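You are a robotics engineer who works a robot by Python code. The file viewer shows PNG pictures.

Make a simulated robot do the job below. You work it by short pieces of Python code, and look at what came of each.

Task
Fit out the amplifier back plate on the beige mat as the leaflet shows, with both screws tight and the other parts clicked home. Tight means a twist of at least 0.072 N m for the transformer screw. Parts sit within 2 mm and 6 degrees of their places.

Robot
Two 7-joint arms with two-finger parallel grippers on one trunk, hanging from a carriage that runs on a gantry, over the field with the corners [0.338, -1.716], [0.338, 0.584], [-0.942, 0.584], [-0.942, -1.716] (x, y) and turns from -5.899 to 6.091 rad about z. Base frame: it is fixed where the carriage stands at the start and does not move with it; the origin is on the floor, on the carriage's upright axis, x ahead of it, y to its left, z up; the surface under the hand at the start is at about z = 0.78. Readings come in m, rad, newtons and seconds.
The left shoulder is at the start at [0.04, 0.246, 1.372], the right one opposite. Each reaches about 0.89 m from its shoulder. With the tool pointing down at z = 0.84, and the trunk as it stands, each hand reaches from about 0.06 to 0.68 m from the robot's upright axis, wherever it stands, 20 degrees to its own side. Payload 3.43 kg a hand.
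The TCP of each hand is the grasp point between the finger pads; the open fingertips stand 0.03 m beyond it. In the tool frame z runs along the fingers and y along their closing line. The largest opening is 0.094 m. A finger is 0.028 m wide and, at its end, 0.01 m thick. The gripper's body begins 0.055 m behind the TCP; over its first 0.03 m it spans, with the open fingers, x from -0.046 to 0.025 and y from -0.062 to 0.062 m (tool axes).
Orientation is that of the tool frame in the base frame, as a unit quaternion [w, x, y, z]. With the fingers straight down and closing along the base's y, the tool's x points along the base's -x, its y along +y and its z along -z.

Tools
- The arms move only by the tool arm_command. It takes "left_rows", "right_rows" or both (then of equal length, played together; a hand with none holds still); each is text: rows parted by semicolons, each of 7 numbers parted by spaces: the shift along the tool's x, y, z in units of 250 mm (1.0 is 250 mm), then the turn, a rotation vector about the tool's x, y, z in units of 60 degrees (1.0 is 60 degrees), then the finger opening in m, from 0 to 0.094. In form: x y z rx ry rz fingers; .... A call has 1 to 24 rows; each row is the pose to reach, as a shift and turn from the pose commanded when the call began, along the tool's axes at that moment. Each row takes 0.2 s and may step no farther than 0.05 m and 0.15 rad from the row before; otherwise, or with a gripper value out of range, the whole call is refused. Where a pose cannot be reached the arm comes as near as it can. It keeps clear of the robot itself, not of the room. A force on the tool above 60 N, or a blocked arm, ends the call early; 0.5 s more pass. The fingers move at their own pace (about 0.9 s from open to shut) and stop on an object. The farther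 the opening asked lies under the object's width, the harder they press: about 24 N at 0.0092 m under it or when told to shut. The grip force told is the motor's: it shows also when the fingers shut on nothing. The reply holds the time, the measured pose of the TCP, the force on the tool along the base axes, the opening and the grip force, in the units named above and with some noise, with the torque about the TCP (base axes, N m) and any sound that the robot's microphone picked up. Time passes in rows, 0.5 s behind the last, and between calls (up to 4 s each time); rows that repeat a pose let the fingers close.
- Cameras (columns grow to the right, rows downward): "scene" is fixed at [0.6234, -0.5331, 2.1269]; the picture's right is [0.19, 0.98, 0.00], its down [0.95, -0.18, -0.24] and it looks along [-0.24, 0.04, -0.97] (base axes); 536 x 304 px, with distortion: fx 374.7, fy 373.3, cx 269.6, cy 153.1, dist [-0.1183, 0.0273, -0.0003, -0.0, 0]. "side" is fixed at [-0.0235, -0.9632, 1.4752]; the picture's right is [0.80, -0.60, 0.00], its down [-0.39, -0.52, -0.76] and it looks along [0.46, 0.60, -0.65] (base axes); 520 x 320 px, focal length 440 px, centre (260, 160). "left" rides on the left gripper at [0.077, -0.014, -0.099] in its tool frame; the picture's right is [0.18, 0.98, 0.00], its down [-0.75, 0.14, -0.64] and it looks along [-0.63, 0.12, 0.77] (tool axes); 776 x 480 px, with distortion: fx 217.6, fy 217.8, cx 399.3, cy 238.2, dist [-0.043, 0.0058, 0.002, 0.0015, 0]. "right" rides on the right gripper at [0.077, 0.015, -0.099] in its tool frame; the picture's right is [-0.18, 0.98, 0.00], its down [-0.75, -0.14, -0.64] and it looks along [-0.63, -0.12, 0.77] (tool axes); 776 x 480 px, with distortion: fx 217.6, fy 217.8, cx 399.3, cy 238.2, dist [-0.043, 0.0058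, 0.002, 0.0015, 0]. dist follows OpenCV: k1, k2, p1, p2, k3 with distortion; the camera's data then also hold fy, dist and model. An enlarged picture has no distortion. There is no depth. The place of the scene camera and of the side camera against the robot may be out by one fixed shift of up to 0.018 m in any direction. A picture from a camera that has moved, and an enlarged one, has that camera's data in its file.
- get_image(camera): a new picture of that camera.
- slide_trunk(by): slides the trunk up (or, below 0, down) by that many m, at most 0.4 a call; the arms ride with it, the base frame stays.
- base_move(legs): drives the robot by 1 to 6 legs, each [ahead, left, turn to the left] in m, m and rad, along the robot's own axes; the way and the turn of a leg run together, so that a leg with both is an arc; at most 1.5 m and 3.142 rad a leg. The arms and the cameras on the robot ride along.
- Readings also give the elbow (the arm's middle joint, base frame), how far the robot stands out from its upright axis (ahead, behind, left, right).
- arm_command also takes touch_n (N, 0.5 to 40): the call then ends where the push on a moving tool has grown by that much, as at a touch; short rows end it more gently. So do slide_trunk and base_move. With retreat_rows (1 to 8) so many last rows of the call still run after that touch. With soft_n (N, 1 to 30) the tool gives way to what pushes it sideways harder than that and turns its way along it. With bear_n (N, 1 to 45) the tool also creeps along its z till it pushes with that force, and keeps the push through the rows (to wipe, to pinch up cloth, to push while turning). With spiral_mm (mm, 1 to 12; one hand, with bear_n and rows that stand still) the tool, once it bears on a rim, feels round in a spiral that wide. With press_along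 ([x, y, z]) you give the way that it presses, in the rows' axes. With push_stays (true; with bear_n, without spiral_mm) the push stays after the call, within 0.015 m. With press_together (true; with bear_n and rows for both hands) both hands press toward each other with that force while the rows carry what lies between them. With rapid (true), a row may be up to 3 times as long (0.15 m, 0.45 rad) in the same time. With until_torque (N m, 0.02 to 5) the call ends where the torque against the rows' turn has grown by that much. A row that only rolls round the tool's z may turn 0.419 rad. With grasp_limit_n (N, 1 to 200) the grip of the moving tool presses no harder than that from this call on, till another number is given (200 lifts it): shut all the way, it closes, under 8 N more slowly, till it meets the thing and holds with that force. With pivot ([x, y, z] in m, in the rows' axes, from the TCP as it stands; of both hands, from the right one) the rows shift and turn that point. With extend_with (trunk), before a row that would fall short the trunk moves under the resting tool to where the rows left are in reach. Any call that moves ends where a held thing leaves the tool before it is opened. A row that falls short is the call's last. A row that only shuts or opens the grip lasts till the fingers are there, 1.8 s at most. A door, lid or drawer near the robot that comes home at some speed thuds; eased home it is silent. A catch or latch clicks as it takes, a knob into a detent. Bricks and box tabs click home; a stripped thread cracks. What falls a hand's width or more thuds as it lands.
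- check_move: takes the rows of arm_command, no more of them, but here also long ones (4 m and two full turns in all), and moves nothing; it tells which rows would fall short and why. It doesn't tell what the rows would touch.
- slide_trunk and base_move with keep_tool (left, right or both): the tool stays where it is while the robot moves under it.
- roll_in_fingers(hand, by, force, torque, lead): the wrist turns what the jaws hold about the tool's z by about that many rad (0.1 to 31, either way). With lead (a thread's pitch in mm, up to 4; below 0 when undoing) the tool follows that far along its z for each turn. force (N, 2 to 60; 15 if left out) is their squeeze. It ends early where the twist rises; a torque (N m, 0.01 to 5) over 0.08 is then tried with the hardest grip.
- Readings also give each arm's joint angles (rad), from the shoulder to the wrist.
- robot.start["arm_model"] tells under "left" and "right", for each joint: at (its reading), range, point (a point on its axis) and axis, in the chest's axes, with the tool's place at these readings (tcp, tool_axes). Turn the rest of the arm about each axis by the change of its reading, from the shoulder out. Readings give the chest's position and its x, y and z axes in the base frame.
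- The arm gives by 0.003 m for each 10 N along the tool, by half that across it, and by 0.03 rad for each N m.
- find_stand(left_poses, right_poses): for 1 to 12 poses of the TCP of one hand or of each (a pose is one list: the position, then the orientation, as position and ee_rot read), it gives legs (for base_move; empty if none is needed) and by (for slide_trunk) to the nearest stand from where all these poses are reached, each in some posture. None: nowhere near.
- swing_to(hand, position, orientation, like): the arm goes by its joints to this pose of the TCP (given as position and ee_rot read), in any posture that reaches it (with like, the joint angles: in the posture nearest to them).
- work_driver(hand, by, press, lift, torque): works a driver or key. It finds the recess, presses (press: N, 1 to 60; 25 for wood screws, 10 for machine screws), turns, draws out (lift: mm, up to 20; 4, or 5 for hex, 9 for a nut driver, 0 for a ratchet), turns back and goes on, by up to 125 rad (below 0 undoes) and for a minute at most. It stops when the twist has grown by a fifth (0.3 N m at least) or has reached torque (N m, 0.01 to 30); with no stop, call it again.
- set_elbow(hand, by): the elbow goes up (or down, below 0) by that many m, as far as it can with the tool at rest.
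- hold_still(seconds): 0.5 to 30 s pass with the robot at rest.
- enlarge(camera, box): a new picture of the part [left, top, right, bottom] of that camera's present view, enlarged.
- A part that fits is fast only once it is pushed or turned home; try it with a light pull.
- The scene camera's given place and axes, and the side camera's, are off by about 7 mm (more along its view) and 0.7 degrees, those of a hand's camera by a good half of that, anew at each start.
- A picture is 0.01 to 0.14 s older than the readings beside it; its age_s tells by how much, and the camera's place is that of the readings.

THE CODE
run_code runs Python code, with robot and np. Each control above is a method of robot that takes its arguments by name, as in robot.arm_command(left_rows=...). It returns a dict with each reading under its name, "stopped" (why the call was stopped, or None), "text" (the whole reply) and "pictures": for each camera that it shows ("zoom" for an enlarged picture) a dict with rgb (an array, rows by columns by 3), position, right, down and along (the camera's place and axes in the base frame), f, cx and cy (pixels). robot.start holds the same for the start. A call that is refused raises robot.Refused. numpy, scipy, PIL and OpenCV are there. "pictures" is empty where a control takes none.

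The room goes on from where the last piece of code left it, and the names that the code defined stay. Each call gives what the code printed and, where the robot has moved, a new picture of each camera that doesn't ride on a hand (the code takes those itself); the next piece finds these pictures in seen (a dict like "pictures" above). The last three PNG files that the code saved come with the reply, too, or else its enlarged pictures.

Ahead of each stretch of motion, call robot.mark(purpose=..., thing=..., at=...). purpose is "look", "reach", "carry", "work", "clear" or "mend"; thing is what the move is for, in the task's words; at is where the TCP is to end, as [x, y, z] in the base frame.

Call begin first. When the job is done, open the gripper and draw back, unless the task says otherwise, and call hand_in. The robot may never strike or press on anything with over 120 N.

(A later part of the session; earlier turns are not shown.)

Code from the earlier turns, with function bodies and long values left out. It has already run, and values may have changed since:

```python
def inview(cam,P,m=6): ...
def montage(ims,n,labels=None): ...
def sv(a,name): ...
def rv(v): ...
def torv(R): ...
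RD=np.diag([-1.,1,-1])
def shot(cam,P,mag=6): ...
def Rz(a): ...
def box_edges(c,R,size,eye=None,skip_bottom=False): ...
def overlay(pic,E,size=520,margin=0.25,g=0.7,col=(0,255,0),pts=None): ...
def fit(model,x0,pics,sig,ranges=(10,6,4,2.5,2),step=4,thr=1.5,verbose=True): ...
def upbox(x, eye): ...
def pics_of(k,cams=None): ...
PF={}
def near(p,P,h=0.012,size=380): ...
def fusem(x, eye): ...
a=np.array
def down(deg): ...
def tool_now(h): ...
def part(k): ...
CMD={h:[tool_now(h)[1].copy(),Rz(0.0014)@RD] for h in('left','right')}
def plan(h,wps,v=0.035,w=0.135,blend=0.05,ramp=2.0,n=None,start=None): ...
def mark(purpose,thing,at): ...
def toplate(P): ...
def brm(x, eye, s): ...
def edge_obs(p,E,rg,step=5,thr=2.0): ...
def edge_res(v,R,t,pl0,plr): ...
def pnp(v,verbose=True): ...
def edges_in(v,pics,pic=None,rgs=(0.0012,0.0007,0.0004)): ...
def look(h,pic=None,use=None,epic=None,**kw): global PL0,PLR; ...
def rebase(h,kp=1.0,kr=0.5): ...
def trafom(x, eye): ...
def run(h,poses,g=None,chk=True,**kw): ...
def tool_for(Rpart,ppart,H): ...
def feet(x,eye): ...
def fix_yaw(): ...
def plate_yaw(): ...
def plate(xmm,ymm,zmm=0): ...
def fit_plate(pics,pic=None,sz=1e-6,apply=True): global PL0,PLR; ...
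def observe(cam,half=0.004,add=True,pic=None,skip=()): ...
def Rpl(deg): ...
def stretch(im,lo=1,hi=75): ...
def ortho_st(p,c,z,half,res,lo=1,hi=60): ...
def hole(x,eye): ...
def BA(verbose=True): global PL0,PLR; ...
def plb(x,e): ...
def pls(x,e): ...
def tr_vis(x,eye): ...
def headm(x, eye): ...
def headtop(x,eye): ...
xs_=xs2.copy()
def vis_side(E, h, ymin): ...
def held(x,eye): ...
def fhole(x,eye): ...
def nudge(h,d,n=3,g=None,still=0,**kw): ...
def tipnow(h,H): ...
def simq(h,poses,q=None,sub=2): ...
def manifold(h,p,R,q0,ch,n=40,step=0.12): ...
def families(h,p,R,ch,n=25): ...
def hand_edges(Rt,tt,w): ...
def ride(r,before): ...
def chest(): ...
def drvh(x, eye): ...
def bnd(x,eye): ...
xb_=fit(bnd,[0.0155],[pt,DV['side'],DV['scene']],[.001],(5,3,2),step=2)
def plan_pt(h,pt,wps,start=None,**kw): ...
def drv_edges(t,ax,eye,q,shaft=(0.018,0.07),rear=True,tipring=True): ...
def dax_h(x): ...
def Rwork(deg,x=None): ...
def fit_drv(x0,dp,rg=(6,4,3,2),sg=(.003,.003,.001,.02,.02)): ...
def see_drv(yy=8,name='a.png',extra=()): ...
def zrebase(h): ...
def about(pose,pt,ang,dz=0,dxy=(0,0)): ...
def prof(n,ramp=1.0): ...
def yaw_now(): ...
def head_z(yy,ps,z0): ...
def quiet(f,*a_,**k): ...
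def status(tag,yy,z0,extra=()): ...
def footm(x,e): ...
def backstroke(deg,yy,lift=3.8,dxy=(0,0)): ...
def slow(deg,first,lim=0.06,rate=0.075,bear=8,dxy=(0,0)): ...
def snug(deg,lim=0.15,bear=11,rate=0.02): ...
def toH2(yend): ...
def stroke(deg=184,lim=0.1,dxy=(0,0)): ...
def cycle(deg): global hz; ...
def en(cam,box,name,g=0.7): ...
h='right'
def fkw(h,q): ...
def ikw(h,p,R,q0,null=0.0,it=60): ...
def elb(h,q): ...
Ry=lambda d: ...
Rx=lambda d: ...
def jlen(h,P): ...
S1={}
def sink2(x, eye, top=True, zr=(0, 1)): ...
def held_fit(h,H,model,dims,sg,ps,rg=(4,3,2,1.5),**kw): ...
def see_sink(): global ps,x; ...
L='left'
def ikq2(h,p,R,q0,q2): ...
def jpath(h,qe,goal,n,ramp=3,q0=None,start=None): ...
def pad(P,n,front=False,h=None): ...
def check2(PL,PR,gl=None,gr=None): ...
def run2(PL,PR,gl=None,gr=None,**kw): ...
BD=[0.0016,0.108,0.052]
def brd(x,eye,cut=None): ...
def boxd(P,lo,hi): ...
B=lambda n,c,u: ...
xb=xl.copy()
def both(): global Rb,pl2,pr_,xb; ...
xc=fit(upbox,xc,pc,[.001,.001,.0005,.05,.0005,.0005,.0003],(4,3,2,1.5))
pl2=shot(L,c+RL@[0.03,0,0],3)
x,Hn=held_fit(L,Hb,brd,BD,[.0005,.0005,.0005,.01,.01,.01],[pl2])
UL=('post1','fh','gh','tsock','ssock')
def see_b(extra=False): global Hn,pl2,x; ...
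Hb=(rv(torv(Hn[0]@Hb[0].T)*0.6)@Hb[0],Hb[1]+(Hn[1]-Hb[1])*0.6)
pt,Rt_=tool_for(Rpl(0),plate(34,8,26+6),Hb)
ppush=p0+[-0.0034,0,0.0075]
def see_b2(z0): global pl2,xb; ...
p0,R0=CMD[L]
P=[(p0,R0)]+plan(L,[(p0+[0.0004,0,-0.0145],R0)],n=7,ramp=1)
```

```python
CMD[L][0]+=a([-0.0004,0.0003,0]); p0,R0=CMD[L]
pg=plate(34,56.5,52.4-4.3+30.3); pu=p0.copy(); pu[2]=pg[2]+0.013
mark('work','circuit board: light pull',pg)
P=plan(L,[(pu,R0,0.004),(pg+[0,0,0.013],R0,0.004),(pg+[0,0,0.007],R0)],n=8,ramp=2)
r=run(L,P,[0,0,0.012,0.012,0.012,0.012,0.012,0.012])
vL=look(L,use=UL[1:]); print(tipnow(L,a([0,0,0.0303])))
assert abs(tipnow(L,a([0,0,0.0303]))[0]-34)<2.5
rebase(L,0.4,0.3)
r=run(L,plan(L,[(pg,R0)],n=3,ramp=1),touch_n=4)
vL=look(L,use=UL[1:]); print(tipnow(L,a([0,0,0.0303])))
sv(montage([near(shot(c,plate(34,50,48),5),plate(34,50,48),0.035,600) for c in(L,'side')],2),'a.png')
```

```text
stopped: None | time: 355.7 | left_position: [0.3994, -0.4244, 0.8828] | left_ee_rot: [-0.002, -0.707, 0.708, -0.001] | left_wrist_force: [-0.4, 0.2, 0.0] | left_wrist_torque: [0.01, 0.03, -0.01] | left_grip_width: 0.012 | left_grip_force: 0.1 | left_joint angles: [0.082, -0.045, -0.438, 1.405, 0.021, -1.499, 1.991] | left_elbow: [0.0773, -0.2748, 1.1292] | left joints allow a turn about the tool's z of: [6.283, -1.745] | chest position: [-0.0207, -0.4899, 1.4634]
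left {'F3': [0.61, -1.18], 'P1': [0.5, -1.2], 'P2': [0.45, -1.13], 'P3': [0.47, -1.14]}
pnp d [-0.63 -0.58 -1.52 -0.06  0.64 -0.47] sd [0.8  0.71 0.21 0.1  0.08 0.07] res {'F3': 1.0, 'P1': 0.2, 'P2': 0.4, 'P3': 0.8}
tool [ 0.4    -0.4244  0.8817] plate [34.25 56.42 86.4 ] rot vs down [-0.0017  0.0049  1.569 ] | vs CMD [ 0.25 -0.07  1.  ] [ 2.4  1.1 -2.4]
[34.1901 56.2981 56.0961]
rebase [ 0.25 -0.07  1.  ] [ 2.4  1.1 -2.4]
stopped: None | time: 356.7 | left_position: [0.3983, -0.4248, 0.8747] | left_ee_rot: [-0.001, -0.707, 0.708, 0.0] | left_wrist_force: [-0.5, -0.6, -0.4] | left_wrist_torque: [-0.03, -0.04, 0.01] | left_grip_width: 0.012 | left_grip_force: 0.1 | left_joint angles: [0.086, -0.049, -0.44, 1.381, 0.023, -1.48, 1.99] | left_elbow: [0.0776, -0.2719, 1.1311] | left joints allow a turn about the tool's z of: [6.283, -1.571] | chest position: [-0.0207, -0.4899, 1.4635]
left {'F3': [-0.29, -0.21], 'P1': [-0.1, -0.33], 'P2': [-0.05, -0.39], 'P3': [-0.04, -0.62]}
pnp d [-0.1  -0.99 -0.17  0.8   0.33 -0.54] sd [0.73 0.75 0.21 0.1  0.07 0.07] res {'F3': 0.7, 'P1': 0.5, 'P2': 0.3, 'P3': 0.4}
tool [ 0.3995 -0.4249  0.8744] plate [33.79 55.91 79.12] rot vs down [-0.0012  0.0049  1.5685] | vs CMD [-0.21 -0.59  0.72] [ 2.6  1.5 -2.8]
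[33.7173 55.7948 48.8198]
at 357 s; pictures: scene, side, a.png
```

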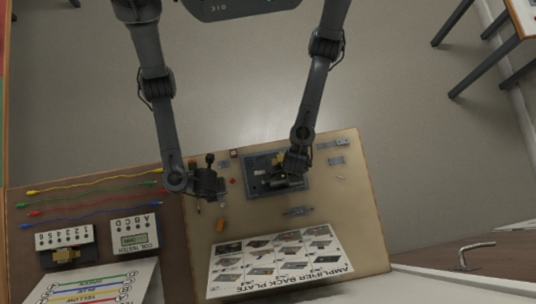

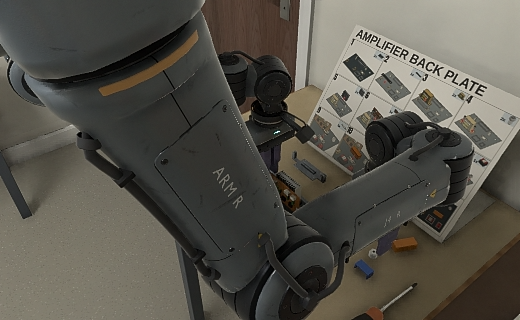

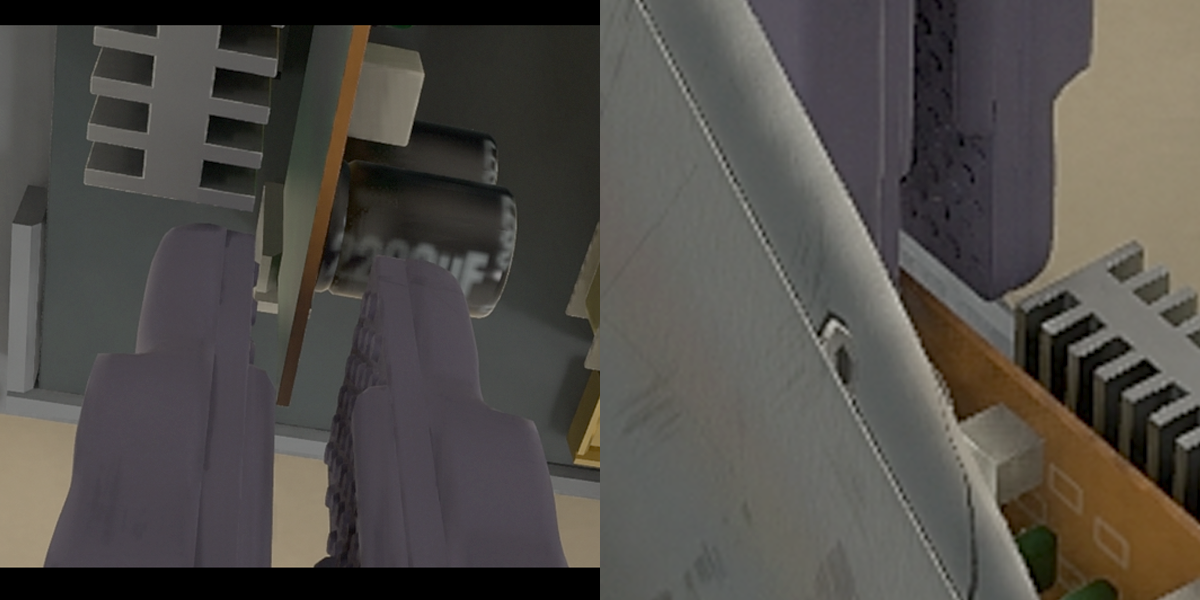

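```python
p0,R0=CMD[L]
r=run(L,[(p0,R0)],0.0)
r=nudge(L,[0,0,1.2],n=2,still=2)
vL=look(L,use=UL[1:]); print(tipnow(L,a([0,0,0.0303])))
```

```text
stopped: None | time: 357.4 | left_position: [0.3985, -0.4248, 0.8747] | left_ee_rot: [-0.001, -0.707, 0.708, 0.0] | left_wrist_force: [-0.1, -0.7, 0.2] | left_mean force: [0.42, -0.11, 0.13] | left_wrist_torque: [-0.03, 0.01, -0.01] | left_grip_width: 0.0006 | left_grip_force: 23.7 | left_joint angles: [0.086, -0.049, -0.44, 1.381, 0.023, -1.478, 1.99] | left_elbow: [0.0776, -0.2719, 1.1311] | left joints allow a turn about the tool's z of: [6.283, -1.571] | chest position: [-0.0207, -0.4899, 1.4634]
stopped: None | time: 358.3 | left_position: [0.3985, -0.4248, 0.8747] | left_ee_rot: [-0.001, -0.707, 0.708, 0.0] | left_wrist_force: [0.1, -0.8, 0.3] | left_mean force: [0.04, -0.15, 0.53] | left_wrist_torque: [0.02, -0.03, -0.01] | left_grip_width: 0.0006 | left_grip_force: 23.8 | left_joint angles: [0.086, -0.049, -0.44, 1.381, 0.024, -1.478, 1.991] | left_elbow: [0.0776, -0.2719, 1.1311] | left joints allow a turn about the tool's z of: [6.283, -1.571] | chest position: [-0.0206, -0.4899, 1.4634]
left {'F3': [-0.12, -0.01], 'P1': [0.08, -0.2], 'P2': [0.17, -0.25], 'P3': [0.15, -0.56]}
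pnp d [-0.18 -1.15 -0.04  0.71  0.29 -0.78] sd [0.73 0.78 0.21 0.1  0.07 0.07] res {'F3': 1.4, 'P1': 0.4, 'P2': 0.3, 'P3': 0.5}
tool [ 0.3996 -0.425   0.8742] plate [33.9  55.86 78.86] rot vs down [-0.0021  0.0046  1.5694] | vs CMD [-0.1  -0.64 -0.74] [ 2.3  0.8 -1.9]
[33.8527 55.7302 48.5612]
at 358 s; pictures: scene, side, 1896_zoom.png, 1897_zoom.png, 1898_zoom.png
```

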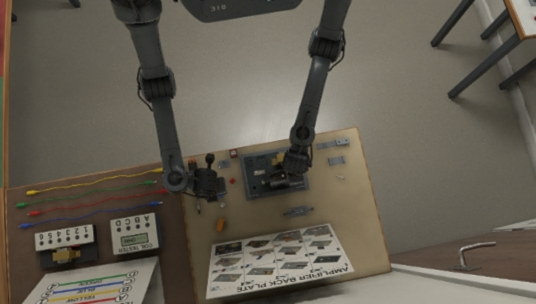

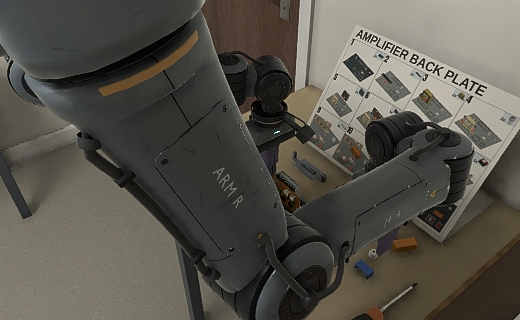

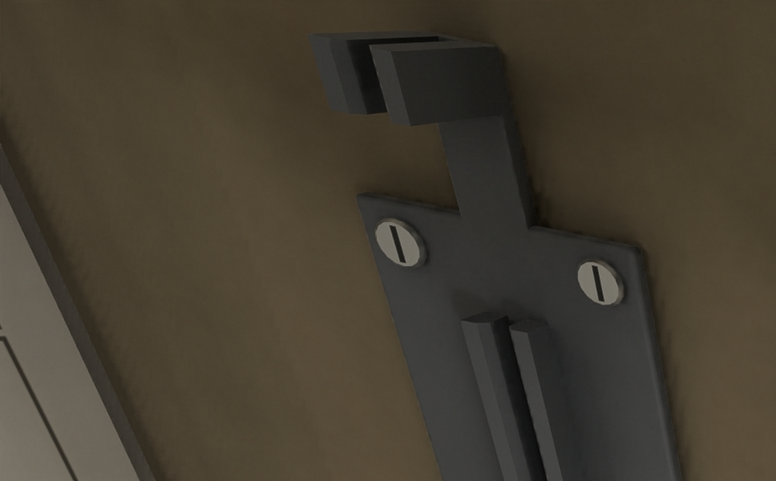

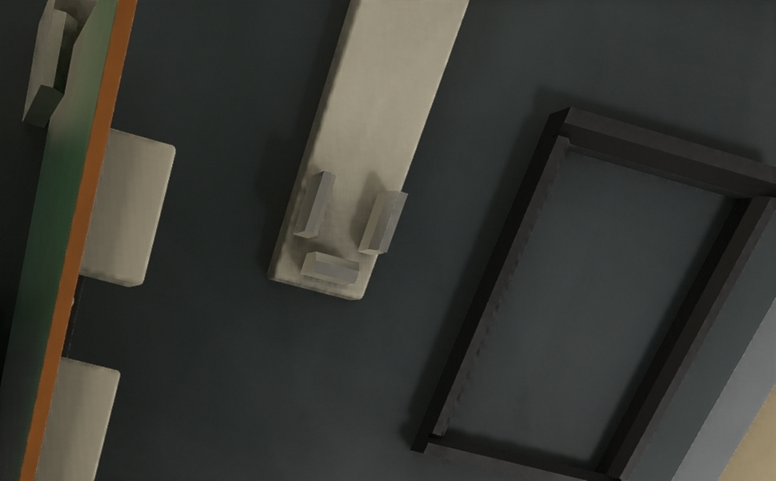

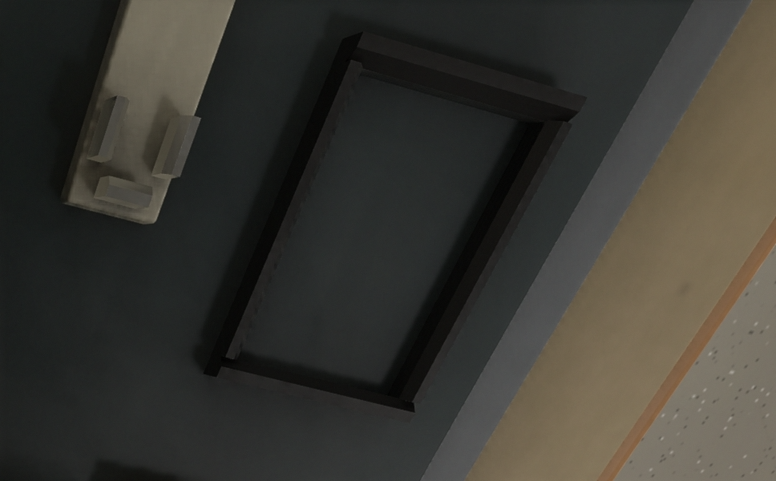

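```python
r=nudge(L,[0,0,1.5],n=2,still=2)
vL=look(L,use=UL[1:]); print(tipnow(L,a([0,0,0.0303])))
sv(montage([near(shot(c,plate(34,30,48),3),plate(34,30,48),0.05,600) for c in(L,)],1),'a.png')
```

```text
stopped: None | time: 359.2 | left_position: [0.3983, -0.4251, 0.8749] | left_ee_rot: [-0.001, -0.707, 0.708, 0.0] | left_wrist_force: [1.7, 1.5, -5.1] | left_mean force: [1.88, 1.11, -5.14] | left_wrist_torque: [-0.02, -0.02, 0.04] | left_grip_width: 0.0006 | left_grip_force: 23.6 | left_joint angles: [0.086, -0.047, -0.443, 1.381, 0.026, -1.48, 1.991] | left_elbow: [0.0776, -0.2719, 1.1311] | left joints allow a turn about the tool's z of: [6.283, -1.745] | chest position: [-0.0207, -0.4897, 1.4634]
left {'F3': [-0.12, -0.04], 'P1': [0.07, -0.3], 'P2': [0.14, -0.32], 'P3': [0.1, -0.62]}
pnp d [-0.01 -1.3   0.35  0.78  0.38 -0.87] sd [0.73 0.81 0.21 0.11 0.07 0.07] res {'F3': 1.9, 'P1': 0.4, 'P2': 0.3, 'P3': 0.7}
tool [ 0.3995 -0.4252  0.8743] plate [33.79 55.69 78.96] rot vs down [-0.0015  0.0034  1.5699] | vs CMD [-0.21 -0.81 -2.14] [ 3.5  0.3 -1.5]
[33.7507 55.5992 48.6593]
at 359 s; pictures: scene, side, a.png
```

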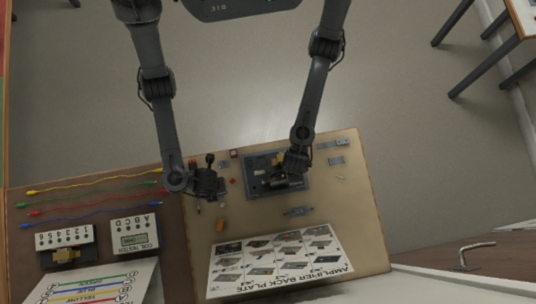

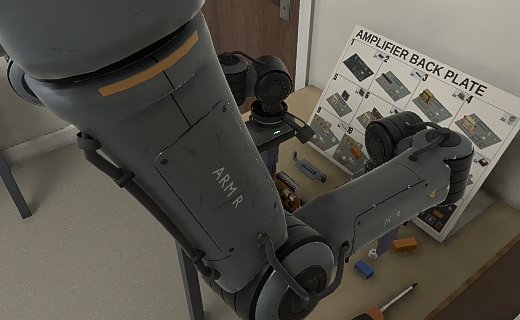

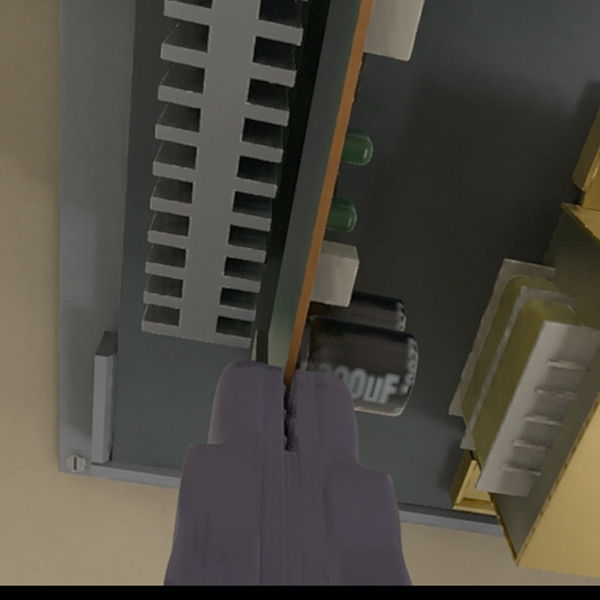

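```python
v=look(h)
for k_ in ['clip','cover','grom','sw']:
    P_=part(k_)[:3]
    if inview(h,P_,-15): S1[k_,'right2']=shot(h,P_,6)
pc=[S1['clip',c] for c in('scene','side','right','right2')]
xc=fit(upbox,xc,pc,[.001,.001,.0005,.05,.0005,.0005,.0003],(4,3,2,1.5))
sv(montage([overlay(p,upbox(xc,p.t),400,0.2) for p in pc],4),'a.png')
pf=[S1['fuse',c] for c in('scene','side','left')]+pics_of('fuse',['left','left2'])
xf=fit(fusem,PF['fuse'],pf,[.001,.001,.0005,.05,1e-6,.0005,.0002],(4,3,2,1.5))
sv(montage([overlay(p,fusem(xf,p.t),320,0.2) for p in pf],5),'b.png')
```

```text
right {'F4': [-0.84, 1.0], 'G3': [-0.82, 0.96], 'G4': [-0.84, 0.99], 'P1': [-0.77, 0.86], 'P2': [-0.77, 0.85]}
pnp d [-0.08 -0.17  0.33  0.53 -0.63 -0.17] sd [0.58 0.8  0.18 0.11 0.07 0.15] res {'F4': 1.0, 'G3': 0.4, 'G4': 0.3, 'P1': 0.2, 'P2': 0.1}
tool [ 0.416  -0.6904  0.8972] plate [  50.17 -209.57  101.9 ] rot vs down [ 0.0007 -0.0011  0.0023] | vs CMD [0.96 2.5  2.63] [ 1.1 -1.1  2.5]
fit [ 0.4157 -0.6928  0.7931 -0.0113  0.0159  0.0324  0.0138] med 0.25 n 615
fit [ 0.4285 -0.2469  0.7823  0.9476  0.      0.0316  0.0029] med 0.25 n 353
at 359 s; pictures: a.png, b.png
```

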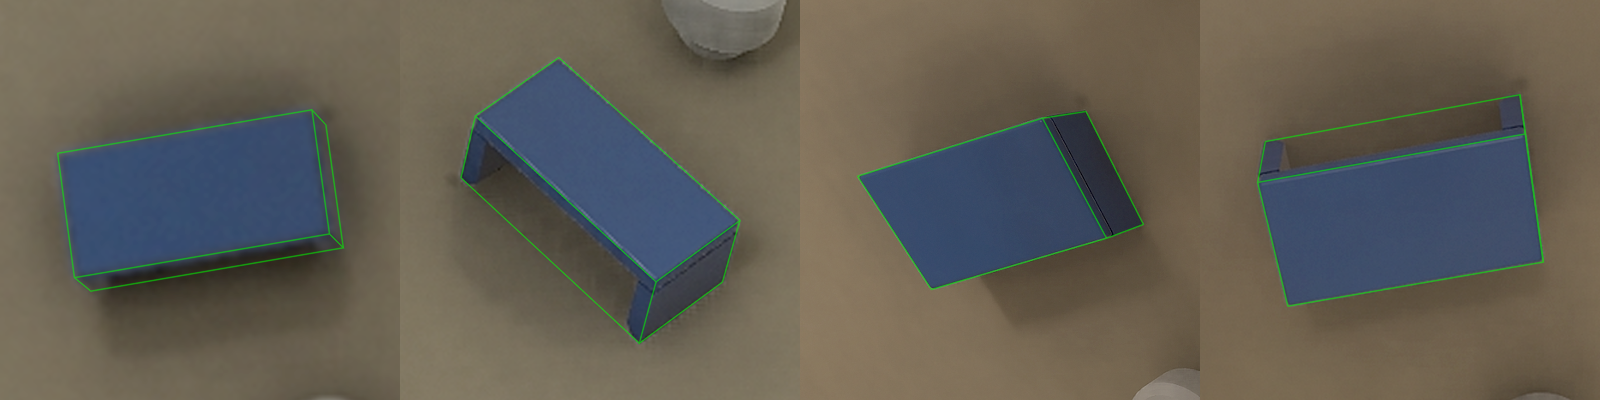

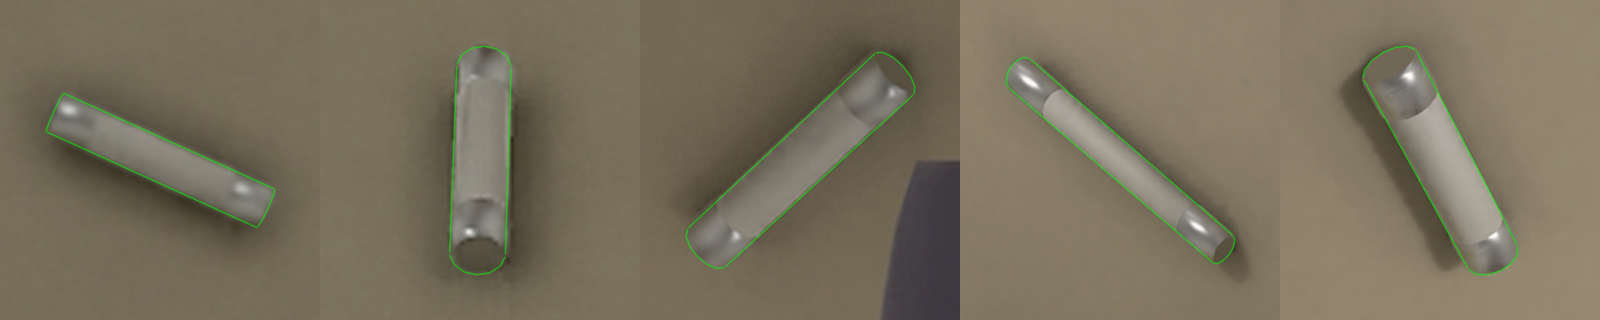

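```python
CMD_save={k:[v_[0].copy(),v_[1].copy()] for k,v_ in CMD.items()}
rebase(h,0.7,0.5)
Rc=down(np.degrees(xc[3])); pclip=a([xc[0],xc[1],0.7934-0.0065+0.0303])
Rf=down(np.degrees(xf[3])); pfuse=a([xf[0],xf[1],0.7795+0.0008+0.0303])
p0,R0=CMD[L]
PL=plan(L,[(p0+[0,0,0.022],R0,0.012),(pfuse+[0,0,0.085],Rf,0.04),(pfuse+[0,0,0.03],Rf)],v=0.03,ramp=2.5); n=len(PL); print(n)
PR=pad(plan(h,[(pclip+[0,0,0.014],Rc)],n=9,ramp=3),n,True,h)
pcl=plate(46.35,8,54.8-6.5+30.3)
PC=plan(h,[(pclip+[0,0,0.06],Rc,0.04),(pcl+[0,-0.05,0.04],down(-80),0.03),(pcl+[0,0,0.035],down(-90),0.01),(pcl+[0,0,0.018],down(-90))],start=(pclip,Rc))
PRt=PR[1::2]+[(pclip,Rc)]+PC[1::2]+[(pcl,down(-90))]
print(check2(pad(PL[1::2]+[PL[-1]],len(PRt)),PRt))
for (p,R),(q,e,el) in zip(PR+PC,simq(h,PR+PC)): print(np.round(p,3),np.round(q,2),round(e,4),np.round(el,3))
```

```text
rebase [0.96 2.5  2.63] [ 1.1 -1.1  2.5]
11
every row is in reach
[ 0.416 -0.691  0.896] [ 0.21  0.14 -0.1   1.33 -1.31 -1.41  1.37] 0.0 [ 0.119 -0.779  1.141]
[ 0.416 -0.691  0.896] [ 0.21  0.14 -0.1   1.33 -1.31 -1.41  1.37] 0.0 [ 0.119 -0.779  1.141]
[ 0.416 -0.691  0.895] [ 0.21  0.14 -0.11  1.33 -1.29 -1.4   1.37] 0.0 [ 0.119 -0.781  1.141]
[ 0.416 -0.691  0.889] [ 0.21  0.16 -0.14  1.32 -1.25 -1.37  1.35] 0.0 [ 0.119 -0.786  1.142]
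[ 0.416 -0.692  0.88 ] [ 0.21  0.19 -0.19  1.3  -1.19 -1.33  1.33] 0.0 [ 0.119 -0.794  1.144]
[ 0.416 -0.692  0.869] [ 0.22  0.21 -0.24  1.28 -1.12 -1.29  1.3 ] 0.0 [ 0.121 -0.801  1.145]
[ 0.416 -0.692  0.858] [ 0.23  0.23 -0.28  1.25 -1.06 -1.25  1.28] 0.0 [ 0.122 -0.806  1.147]
[ 0.416 -0.692  0.848] [ 0.23  0.25 -0.32  1.22 -1.   -1.21  1.25] 0.0 [ 0.124 -0.809  1.148]
[ 0.416 -0.693  0.838] [ 0.24  0.26 -0.36  1.19 -0.96 -1.18  1.23] 0.0 [ 0.126 -0.811  1.149]
[ 0.416 -0.693  0.833] [ 0.25  0.26 -0.37  1.17 -0.93 -1.16  1.22] 0.0 [ 0.127 -0.812  1.15 ]
[ 0.416 -0.693  0.831] [ 0.25  0.26 -0.38  1.17 -0.92 -1.16  1.21] 0.0 [ 0.128 -0.812  1.15 ]
[ 0.416 -0.693  0.826] [ 0.25  0.26 -0.4   1.15 -0.9  -1.14  1.2 ] 0.0 [ 0.129 -0.813  1.151]
[ 0.416 -0.693  0.852] [ 0.23  0.24 -0.31  1.23 -1.03 -1.22  1.27] 0.0 [ 0.123 -0.808  1.148]
[ 0.415 -0.68   0.874] [ 0.21  0.18 -0.22  1.29 -1.13 -1.33  1.35] 0.0 [ 0.119 -0.79   1.143]
[ 0.415 -0.669  0.881] [ 0.19  0.13 -0.18  1.32 -1.11 -1.39  1.44] 0.0 [ 0.114 -0.776  1.139]
[ 0.415 -0.655  0.885] [ 0.18  0.09 -0.17  1.34 -1.05 -1.43  1.52] 0.0 [ 0.109 -0.762  1.136]
[ 0.415 -0.638  0.889] [ 0.17  0.06 -0.18  1.36 -0.98 -1.47  1.6 ] 0.0 [ 0.105 -0.751  1.135]
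[ 0.414 -0.622  0.892] [ 0.16  0.03 -0.2   1.38 -0.91 -1.49  1.68] 0.0 [ 0.102 -0.741  1.133]
[ 0.414 -0.606  0.896] [ 0.15  0.01 -0.22  1.39 -0.83 -1.51  1.77] 0.0 [ 0.1   -0.733  1.133]
[ 0.414 -0.589  0.9  ] [ 0.15 -0.01 -0.26  1.4  -0.75 -1.53  1.86] 0.0 [ 0.098 -0.725  1.133]
[ 0.413 -0.573  0.903] [ 0.15 -0.03 -0.29  1.4  -0.67 -1.54  1.95] 0.0 [ 0.098 -0.718  1.133]
[ 0.413 -0.557  0.907] [ 0.15 -0.04 -0.33  1.4  -0.59 -1.55  2.04] 0.0 [ 0.099 -0.712  1.134]
[ 0.412 -0.541  0.91 ] [ 0.16 -0.06 -0.38  1.4  -0.51 -1.56  2.14] 0.0 [ 0.1   -0.705  1.134]
[ 0.412 -0.525  0.912] [ 0.17 -0.07 -0.42  1.38 -0.43 -1.56  2.23] 0.0 [ 0.103 -0.7    1.136]
[ 0.412 -0.492  0.911] [ 0.2  -0.1  -0.5   1.32 -0.33 -1.55  2.34] 0.0 [ 0.113 -0.687  1.14 ]
[ 0.412 -0.473  0.901] [ 0.23 -0.12 -0.55  1.25 -0.28 -1.51  2.41] 0.0 [ 0.121 -0.679  1.144]
[ 0.412 -0.473  0.892] [ 0.24 -0.12 -0.56  1.22 -0.27 -1.48  2.41] 0.0 [ 0.123 -0.679  1.145]
at 359 s; pictures: scene, side
```

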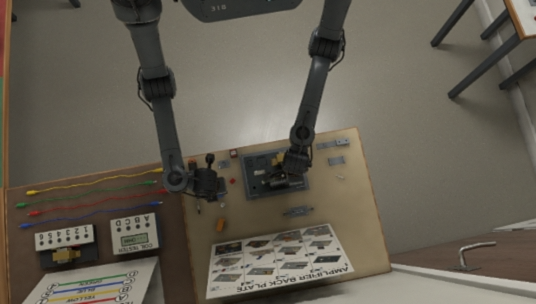

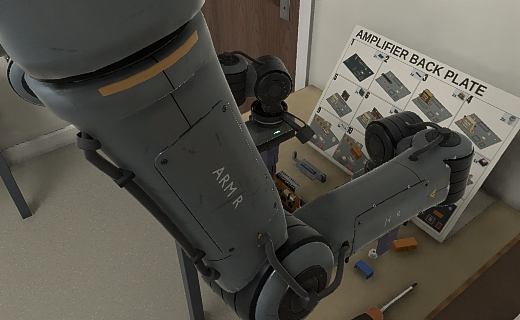

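```python
mark('clear','circuit board',pfuse+[0,0,0.03])
r=run(L,[tuple(CMD[L])],0.012)
mark('reach','blue clip',pclip)
r=run2(PL,PR,list(np.interp(np.arange(n),[3,6],[0.012,0.018])),0.046)
v=look(h)
```

```text
stopped: None | time: 360.6 | left_position: [0.3985, -0.4252, 0.8747] | left_ee_rot: [-0.001, -0.707, 0.708, 0.0] | left_wrist_force: [-0.7, 1.0, -0.3] | left_mean force: [-0.14, 0.01, -0.52] | left_wrist_torque: [-0.03, 0.0, 0.02] | left_grip_width: 0.0116 | left_grip_force: 0.1 | left_joint angles: [0.086, -0.049, -0.442, 1.381, 0.024, -1.478, 1.99] | left_elbow: [0.0776, -0.2719, 1.1311] | left joints allow a turn about the tool's z of: [6.283, -1.571] | chest position: [-0.0207, -0.4899, 1.4635]
stopped: None | time: 363.2 | left_position: [0.4297, -0.2461, 0.8394] | left_ee_rot: [0.0, -0.458, 0.889, -0.003] | left_wrist_force: [-0.5, -0.8, 0.3] | left_wrist_torque: [0.0, 0.02, 0.0] | left_grip_width: 0.0187 | left_grip_force: 0.0 | left_joint angles: [0.103, 0.063, -0.017, 1.279, -0.347, -1.367, 1.304] | left_elbow: [0.086, -0.2226, 1.1301] | right_position: [0.4156, -0.6934, 0.8336] | right_ee_rot: [0.0, 0.003, 1.0, 0.0] | right_wrist_force: [-0.1, 0.2, 0.0] | right_wrist_torque: [0.01, 0.01, 0.03] | right_grip_width: 0.0451 | right_grip_force: 0.2 | right_joint angles: [0.23, 0.246, -0.344, 1.182, -0.915, -1.182, 1.175] | right_elbow: [0.1228, -0.8078, 1.1471] | left joints allow a turn about the tool's z of: [6.283, -2.618] | right joints allow a turn about the tool's z of: [3.665, -5.76] | chest position: [-0.02, -0.4885, 1.4614]
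right {'F4': [1.2, 0.21], 'P1': [2.05, 1.85], 'P2': [2.27, 1.81]}
pnp d [-1.51  0.39  0.64 -0.28  0.48 -1.09] sd [0.89 0.86 0.46 0.24 0.13 0.35] res {'F4': 0.2, 'P1': 0.4, 'P2': 0.4}
tool [ 0.4156 -0.6927  0.832 ] plate [  49.74 -211.85   36.68] rot vs down [-0.0006  0.0005 -0.0063] | vs CMD [-0.09  0.08  0.8 ] [-0.6  0.5  5. ]
at 363 s; pictures: scene, side, 1934_zoom.png, 1935_zoom.png, 1936_zoom.png
```

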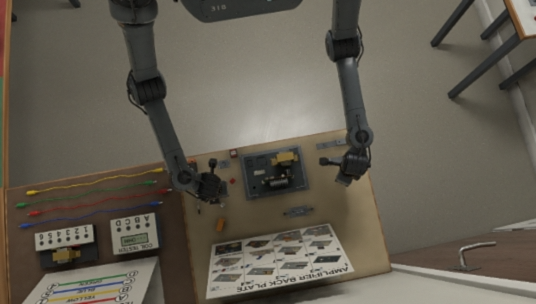

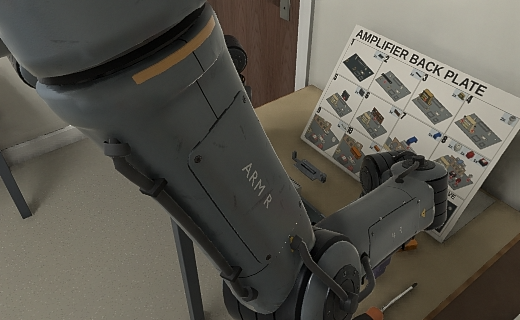

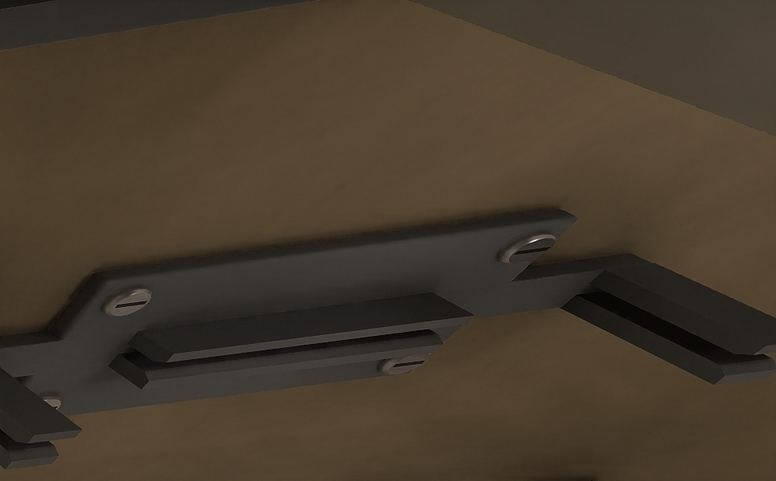

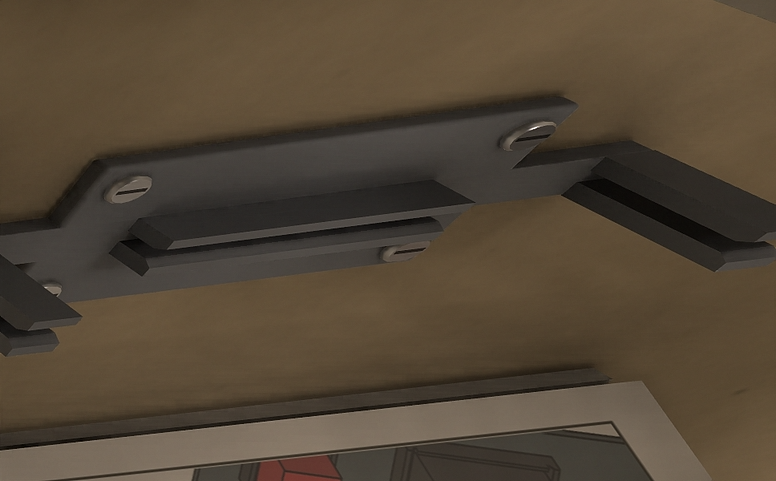

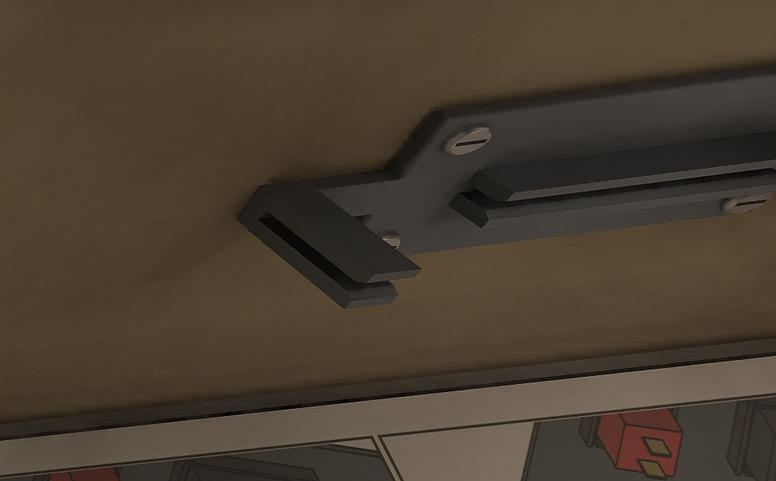

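```python
rebase(h,0.4,0.4)
r=run(h,plan(h,[(pclip,Rc)],n=4,ramp=1.5),0.042)
r=run(h,[(pclip,Rc)],0.0,grasp_limit_n=20)
v=look(h)
CD=[0.016,0.0324,0.014]
def topbox(x,eye):  # top centre, rotvec, dims
    R=rv(x[3:6]); return box_edges(a(x[:3])-R[:,2]*x[8]/2,R,x[6:9],eye)
def clipm(x,eye):
    R=rv(x[3:6]); f=lambda *q: a(x[:3])+R@a(q); w,l,H=x[6]/2,x[7]/2,x[8]; e=R.T@(eye-a(x[:3])); sx=np.sign(e[0])
    E=[(f(s*w,-l+.001,0),f(s*w,l-.001,0)) for s in(-1,1)]+[(f(sx*w,s*l,-0.007),f(sx*w,s*l,-H)) for s in(-1,1)]+[(f(sx*w,s*(l-0.0025),-0.003),f(sx*w,s*(l-0.0025),-H+0.002)) for s in(-1,1)]
    E+=[(f(sx*w,-l+.003,-0.0025),f(sx*w,l-.003,-0.0025))]
    return E
Rt,tt=tool_now(h); Hc=(Rt.T@Rz(xc[3]),Rt.T@(a([xc[0],xc[1],0.7933])-tt))
p_=shot(h,xc[:3]-[0,0,0.005],6)
x,Hc=held_fit(h,Hc,clipm,CD,[.001,.001,.0003,.005,.01,.02],[p_],(6,4,2,1.5))
sv(overlay(p_,clipm(x,p_.t),700,0.25),'a.png')
```

```text
rebase [-0.09  0.08  0.8 ] [-0.6  0.5  5. ]
stopped: None | time: 364.3 | right_position: [0.4149, -0.6915, 0.8174] | right_ee_rot: [-0.002, 0.008, 1.0, 0.001] | right_wrist_force: [-0.2, -0.6, -1.1] | right_wrist_torque: [-0.02, 0.01, -0.04] | right_grip_width: 0.0422 | right_grip_force: 0.0 | right_joint angles: [0.244, 0.251, -0.387, 1.131, -0.85, -1.138, 1.145] | right_elbow: [0.1265, -0.8045, 1.1484] | right joints allow a turn about the tool's z of: [3.316, -5.585] | chest position: [-0.02, -0.4884, 1.4614]
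stopped: None | time: 365.4 | right_position: [0.4149, -0.6917, 0.8174] | right_ee_rot: [-0.002, 0.008, 1.0, 0.001] | right_wrist_force: [0.2, 0.0, 0.3] | right_mean force: [0.36, 0.31, 0.04] | right_wrist_torque: [0.0, 0.01, 0.01] | right_grip_width: 0.032 | right_grip_force: 19.0 | right_joint angles: [0.244, 0.251, -0.387, 1.131, -0.85, -1.138, 1.145] | right_elbow: [0.1265, -0.8045, 1.1484] | right joints allow a turn about the tool's z of: [3.316, -5.585] | chest position: [-0.02, -0.4885, 1.4614]
right {'F4': [-1.68, -0.04]}
pnp d [ 0.09 -0.13 -0.31  0.94 -0.37  0.35] sd [0.89 0.9  0.91 0.34 0.25 0.39] res {'F4': 0.2}
tool [ 0.4158 -0.692   0.8173] plate [  49.96 -211.13   21.99] rot vs down [-0.0029  0.003  -0.0148] | vs CMD [0.12 0.8  0.11] [-2.8  3.  -3.5]
fit [ 0.416  -0.6922  0.7931 -0.      0.0578 -0.0243  0.016   0.0324  0.014 ] med 0.28 n 214
in hand [-0.25 -0.13 24.21] d [-0.28  0.61  0.2 ] [ 0.5 57.9 12.9] | plate [  50.13 -211.33   -2.22]
at 365 s; pictures: scene, side, a.png
```

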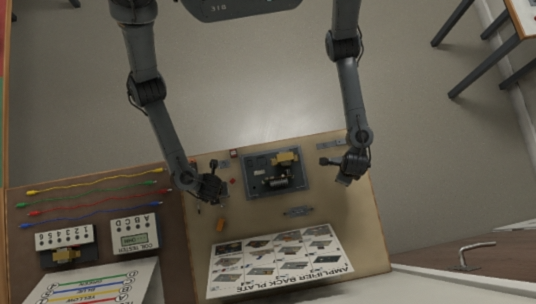

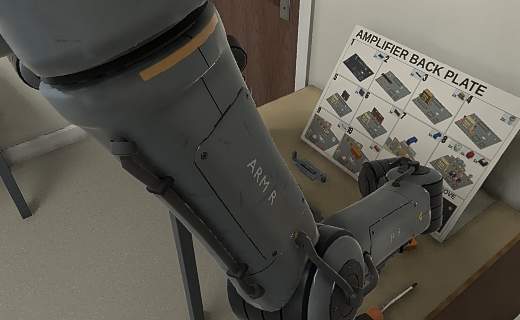

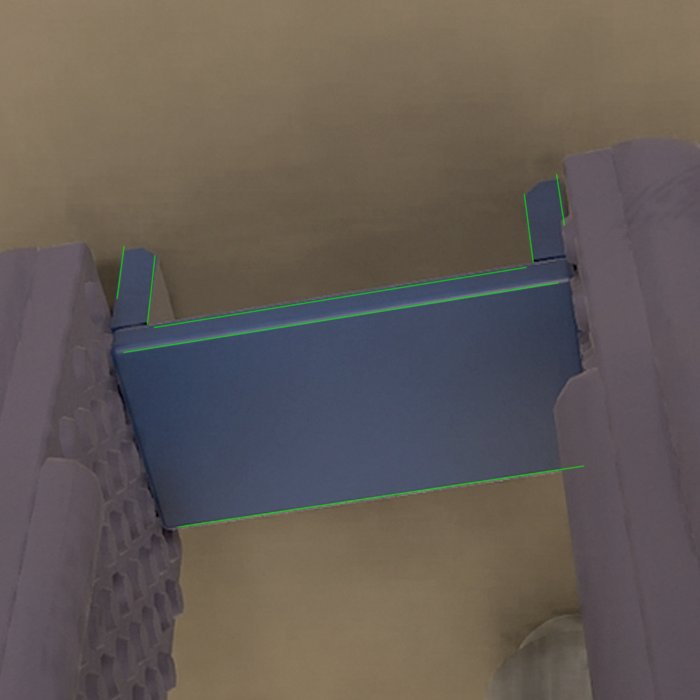

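```python
Hc=(Rt.T@Rz(torv(Rt@RD.T)[2]),Rt.T@(a([xc[0],xc[1]+0.0006,0.7933])-tt))
x,Hc=held_fit(h,Hc,clipm,CD,[.001,.001,.0001,.0003,.0003,.001],[p_],(4,2,1.5))
pt,Rt_=tool_for(Rpl(-90),plate(46.35,8,52.5+14+6),Hc); pseat=tool_for(Rpl(-90),plate(46.35,8,54.8),Hc)[0]
PC=plan(h,[(pclip+[0,0,0.065],Rc,0.04),(pt+[0,-0.06,0.02],down(-70),0.03),(pt+[0,0,0.016],Rt_,0.012),(pt,Rt_)],v=0.03,ramp=2.5); print(len(PC))
print([tuple(np.round(toplate(p+R@[0,0,0.038]))) for p,R in PC][-10:])
mark('carry','blue clip',pseat)
r=run(h,PC)
UR=('post2',)
v=look(h,use=UR,epic='b.png')
def see_c():
    global x,Hn,p_,xs_,xb_
    Rt,tt=tool_now(h); p_=shot(h,tt+Rt@[0.005,0,0.03],5)
    x,Hn=held_fit(h,Hc,clipm,CD,[.001,.001,.0003,.0003,.0003,.001],[p_],(4,2,1.5),verbose=False)
    p2=shot(h,plate(46,32,52),4)
    def sm(x,e):
        f=lambda *q: a(x[:3])+rv(x[3:6])@a(q)/1000; E=[(f(-9,30,52),f(9,30,52))]+[(f(s*9,30,50),f(s*9,30,10)) for s in(-1,1)]
        for i in range(9,13):
            y=(i-6)*58.2/12
            for s in(-1,1): E+=[(f(s*9,y-.6,52),f(s*9,y+.6,52))]+[(f(s*9,y+s2*.9,52),f(s*3,y+s2*.9,52)) for s2 in(-1,1)]
        return E+[(f(-16.5+s*.8,20,52.3),f(-16.5+s*.8,53,52.3)) for s in(-1,1)]
    xs_=fit(sm,np.r_[plate(50.5,8,-0.1),torv(Rpl(0))],[p2],[.0005,.0005,.0002,.001,.001,.003],(4,2,1.5),verbose=False); print('sink seen at',np.round(toplate(xs_[:3]),2),'clip yaw',np.round(torv(rv(x[3:6])@Rpl(-90).T)*1000,1))
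    sv(montage([overlay(p_,clipm(x,p_.t),600,0.3),overlay(p2,sm(xs_,0),600,0.3)],2),'a.png')
see_c()
```

```text
fit [ 0.4158 -0.6922  0.7933  0.      0.0001 -0.0151  0.016   0.0324  0.014 ] med 0.47 n 193
in hand [-0.07 -0.1  24.05] d [-0.12  0.03  0.04] [-0.   0.1  0.3] | plate [  49.96 -211.3    -2.06]
17
[(np.float64(48.0), np.float64(-131.0), np.float64(64.0)), (np.float64(48.0), np.float64(-114.0), np.float64(67.0)), (np.float64(47.0), np.float64(-97.0), np.float64(70.0)), (np.float64(47.0), np.float64(-79.0), np.float64(73.0)), (np.float64(47.0), np.float64(-62.0), np.float64(76.0)), (np.float64(47.0), np.float64(-42.0), np.float64(77.0)), (np.float64(46.0), np.float64(-20.0), np.float64(76.0)), (np.float64(46.0), np.float64(1.0), np.float64(75.0)), (np.float64(46.0), np.float64(8.0), np.float64(64.0)), (np.float64(46.0), np.float64(8.0), np.float64(59.0))]
stopped: None | time: 369.2 | right_position: [0.4125, -0.4721, 0.8923] | right_ee_rot: [-0.003, 0.707, 0.707, -0.001] | right_wrist_force: [0.4, -0.4, -0.8] | right_wrist_torque: [-0.01, 0.02, 0.01] | right_grip_width: 0.0317 | right_grip_force: 18.6 | right_joint angles: [0.227, -0.133, -0.555, 1.225, -0.164, -1.491, 2.3] | right_elbow: [0.1198, -0.6734, 1.1424] | right joints allow a turn about the tool's z of: [0.873, -6.283] | chest position: [-0.02, -0.4885, 1.4614]
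right {'F2': [-1.84, 0.9], 'F3': [-1.31, 0.51], 'P1': [-1.38, 0.33], 'P2': [-1.38, 0.28], 'P3': [-1.5, 0.23]}
pnp d [-0.42 -1.07  2.18  1.35 -0.33 -0.43] sd [0.83 0.63 0.21 0.1  0.09 0.09] res {'F2': 0.3, 'F3': 1.7, 'P1': 0.2, 'P2': 0.4, 'P3': 0.4}
tool [ 0.4136 -0.4722  0.8918] plate [47.9   8.6  96.49] rot vs down [-0.0045  0.0042 -1.5706] | vs CMD [ 1.37  0.6  -0.06] [-3.1  2.6 -0.7]
in hand [-0.   -0.1  24.12] d [0.07 0.   0.07] [-0.   0.   0.4] | plate [47.66  8.59 72.36]
sink seen at [50.29  7.84  0.02] clip yaw [-3.1  2.6 -1.1]
at 369 s; pictures: scene, side, b.png, a.png
```

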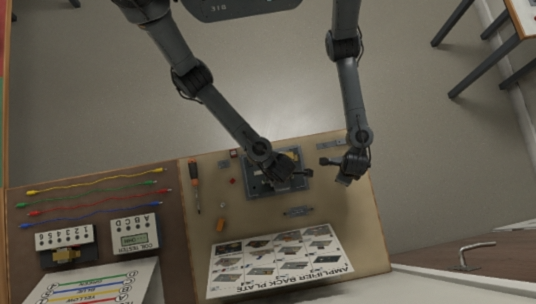

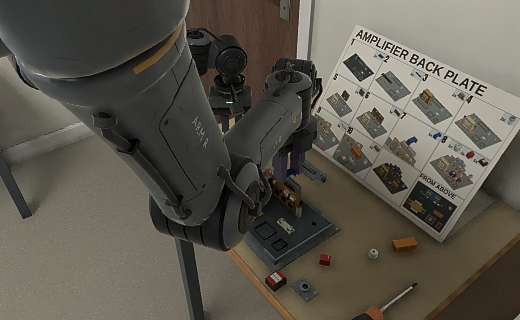

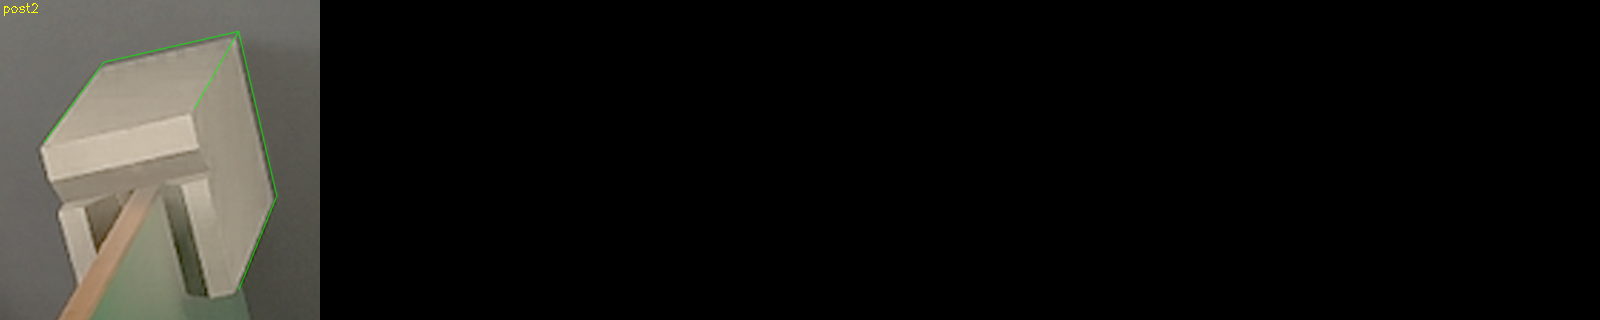

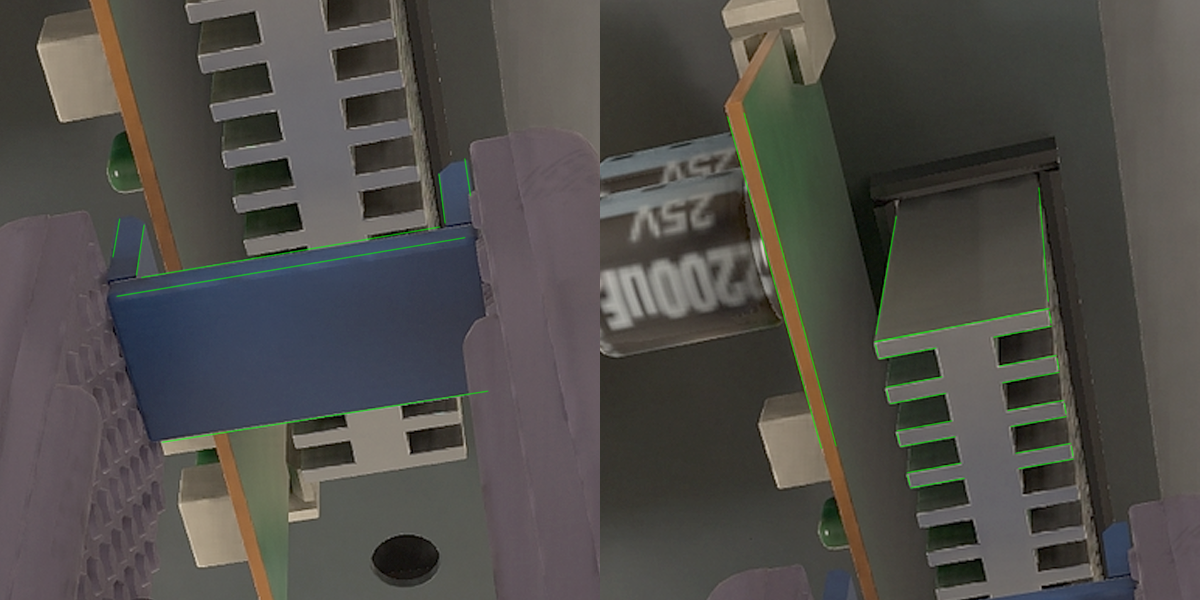

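```python
off=toplate(xs_[:3])[:2]-[50.5,8]
rebase(h,0.45,0.4)
pt,Rt_=tool_for(Rpl(-90),plate(46.35+off[0],8+off[1],66.6),Hc)
r=run(h,plan(h,[(pt,Rt_)],n=4,ramp=1.5),touch_n=4)
v=look(h,use=UR); see_c()
```

```text
rebase [ 1.37  0.6  -0.06] [-3.1  2.6 -0.7]
stopped: None | time: 370.5 | right_position: [0.4119, -0.4732, 0.8853] | right_ee_rot: [-0.004, 0.706, 0.709, 0.002] | right_wrist_force: [0.0, 0.4, 1.1] | right_wrist_torque: [0.0, 0.01, 0.0] | right_grip_width: 0.0317 | right_grip_force: 18.5 | right_joint angles: [0.23, -0.122, -0.55, 1.211, -0.251, -1.463, 2.379] | right_elbow: [0.1212, -0.6778, 1.144] | right joints allow a turn about the tool's z of: [0.698, -6.283] | chest position: [-0.0201, -0.4885, 1.4618]
right {'F2': [-0.91, 0.21], 'F3': [-1.0, 0.28], 'P1': [-1.1, 0.31], 'P2': [-1.11, 0.34], 'P3': [-1.1, 0.37]}
pnp d [ 0.02  0.16 -0.36  0.36  0.17  0.21] sd [0.8  0.55 0.2  0.09 0.08 0.09] res {'F2': 0.3, 'F3': 1.0, 'P1': 0.2, 'P2': 0.3, 'P3': 0.3}
tool [ 0.4116 -0.4726  0.8856] plate [45.85  8.27 90.26] rot vs down [ 0.0052  0.0067 -1.5678] | vs CMD [-0.46  0.43 -0.39] [ 4.7 -1.9  2.1]
in hand [-0.03 -0.09 24.18] d [0.04 0.01 0.13] [-0.   0.   0.6] | plate [45.74  8.43 66.08]
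sink seen at [50.24  7.8   0.09] clip yaw [ 4.7 -1.9  1.6]
at 371 s; pictures: scene, side, a.png
```

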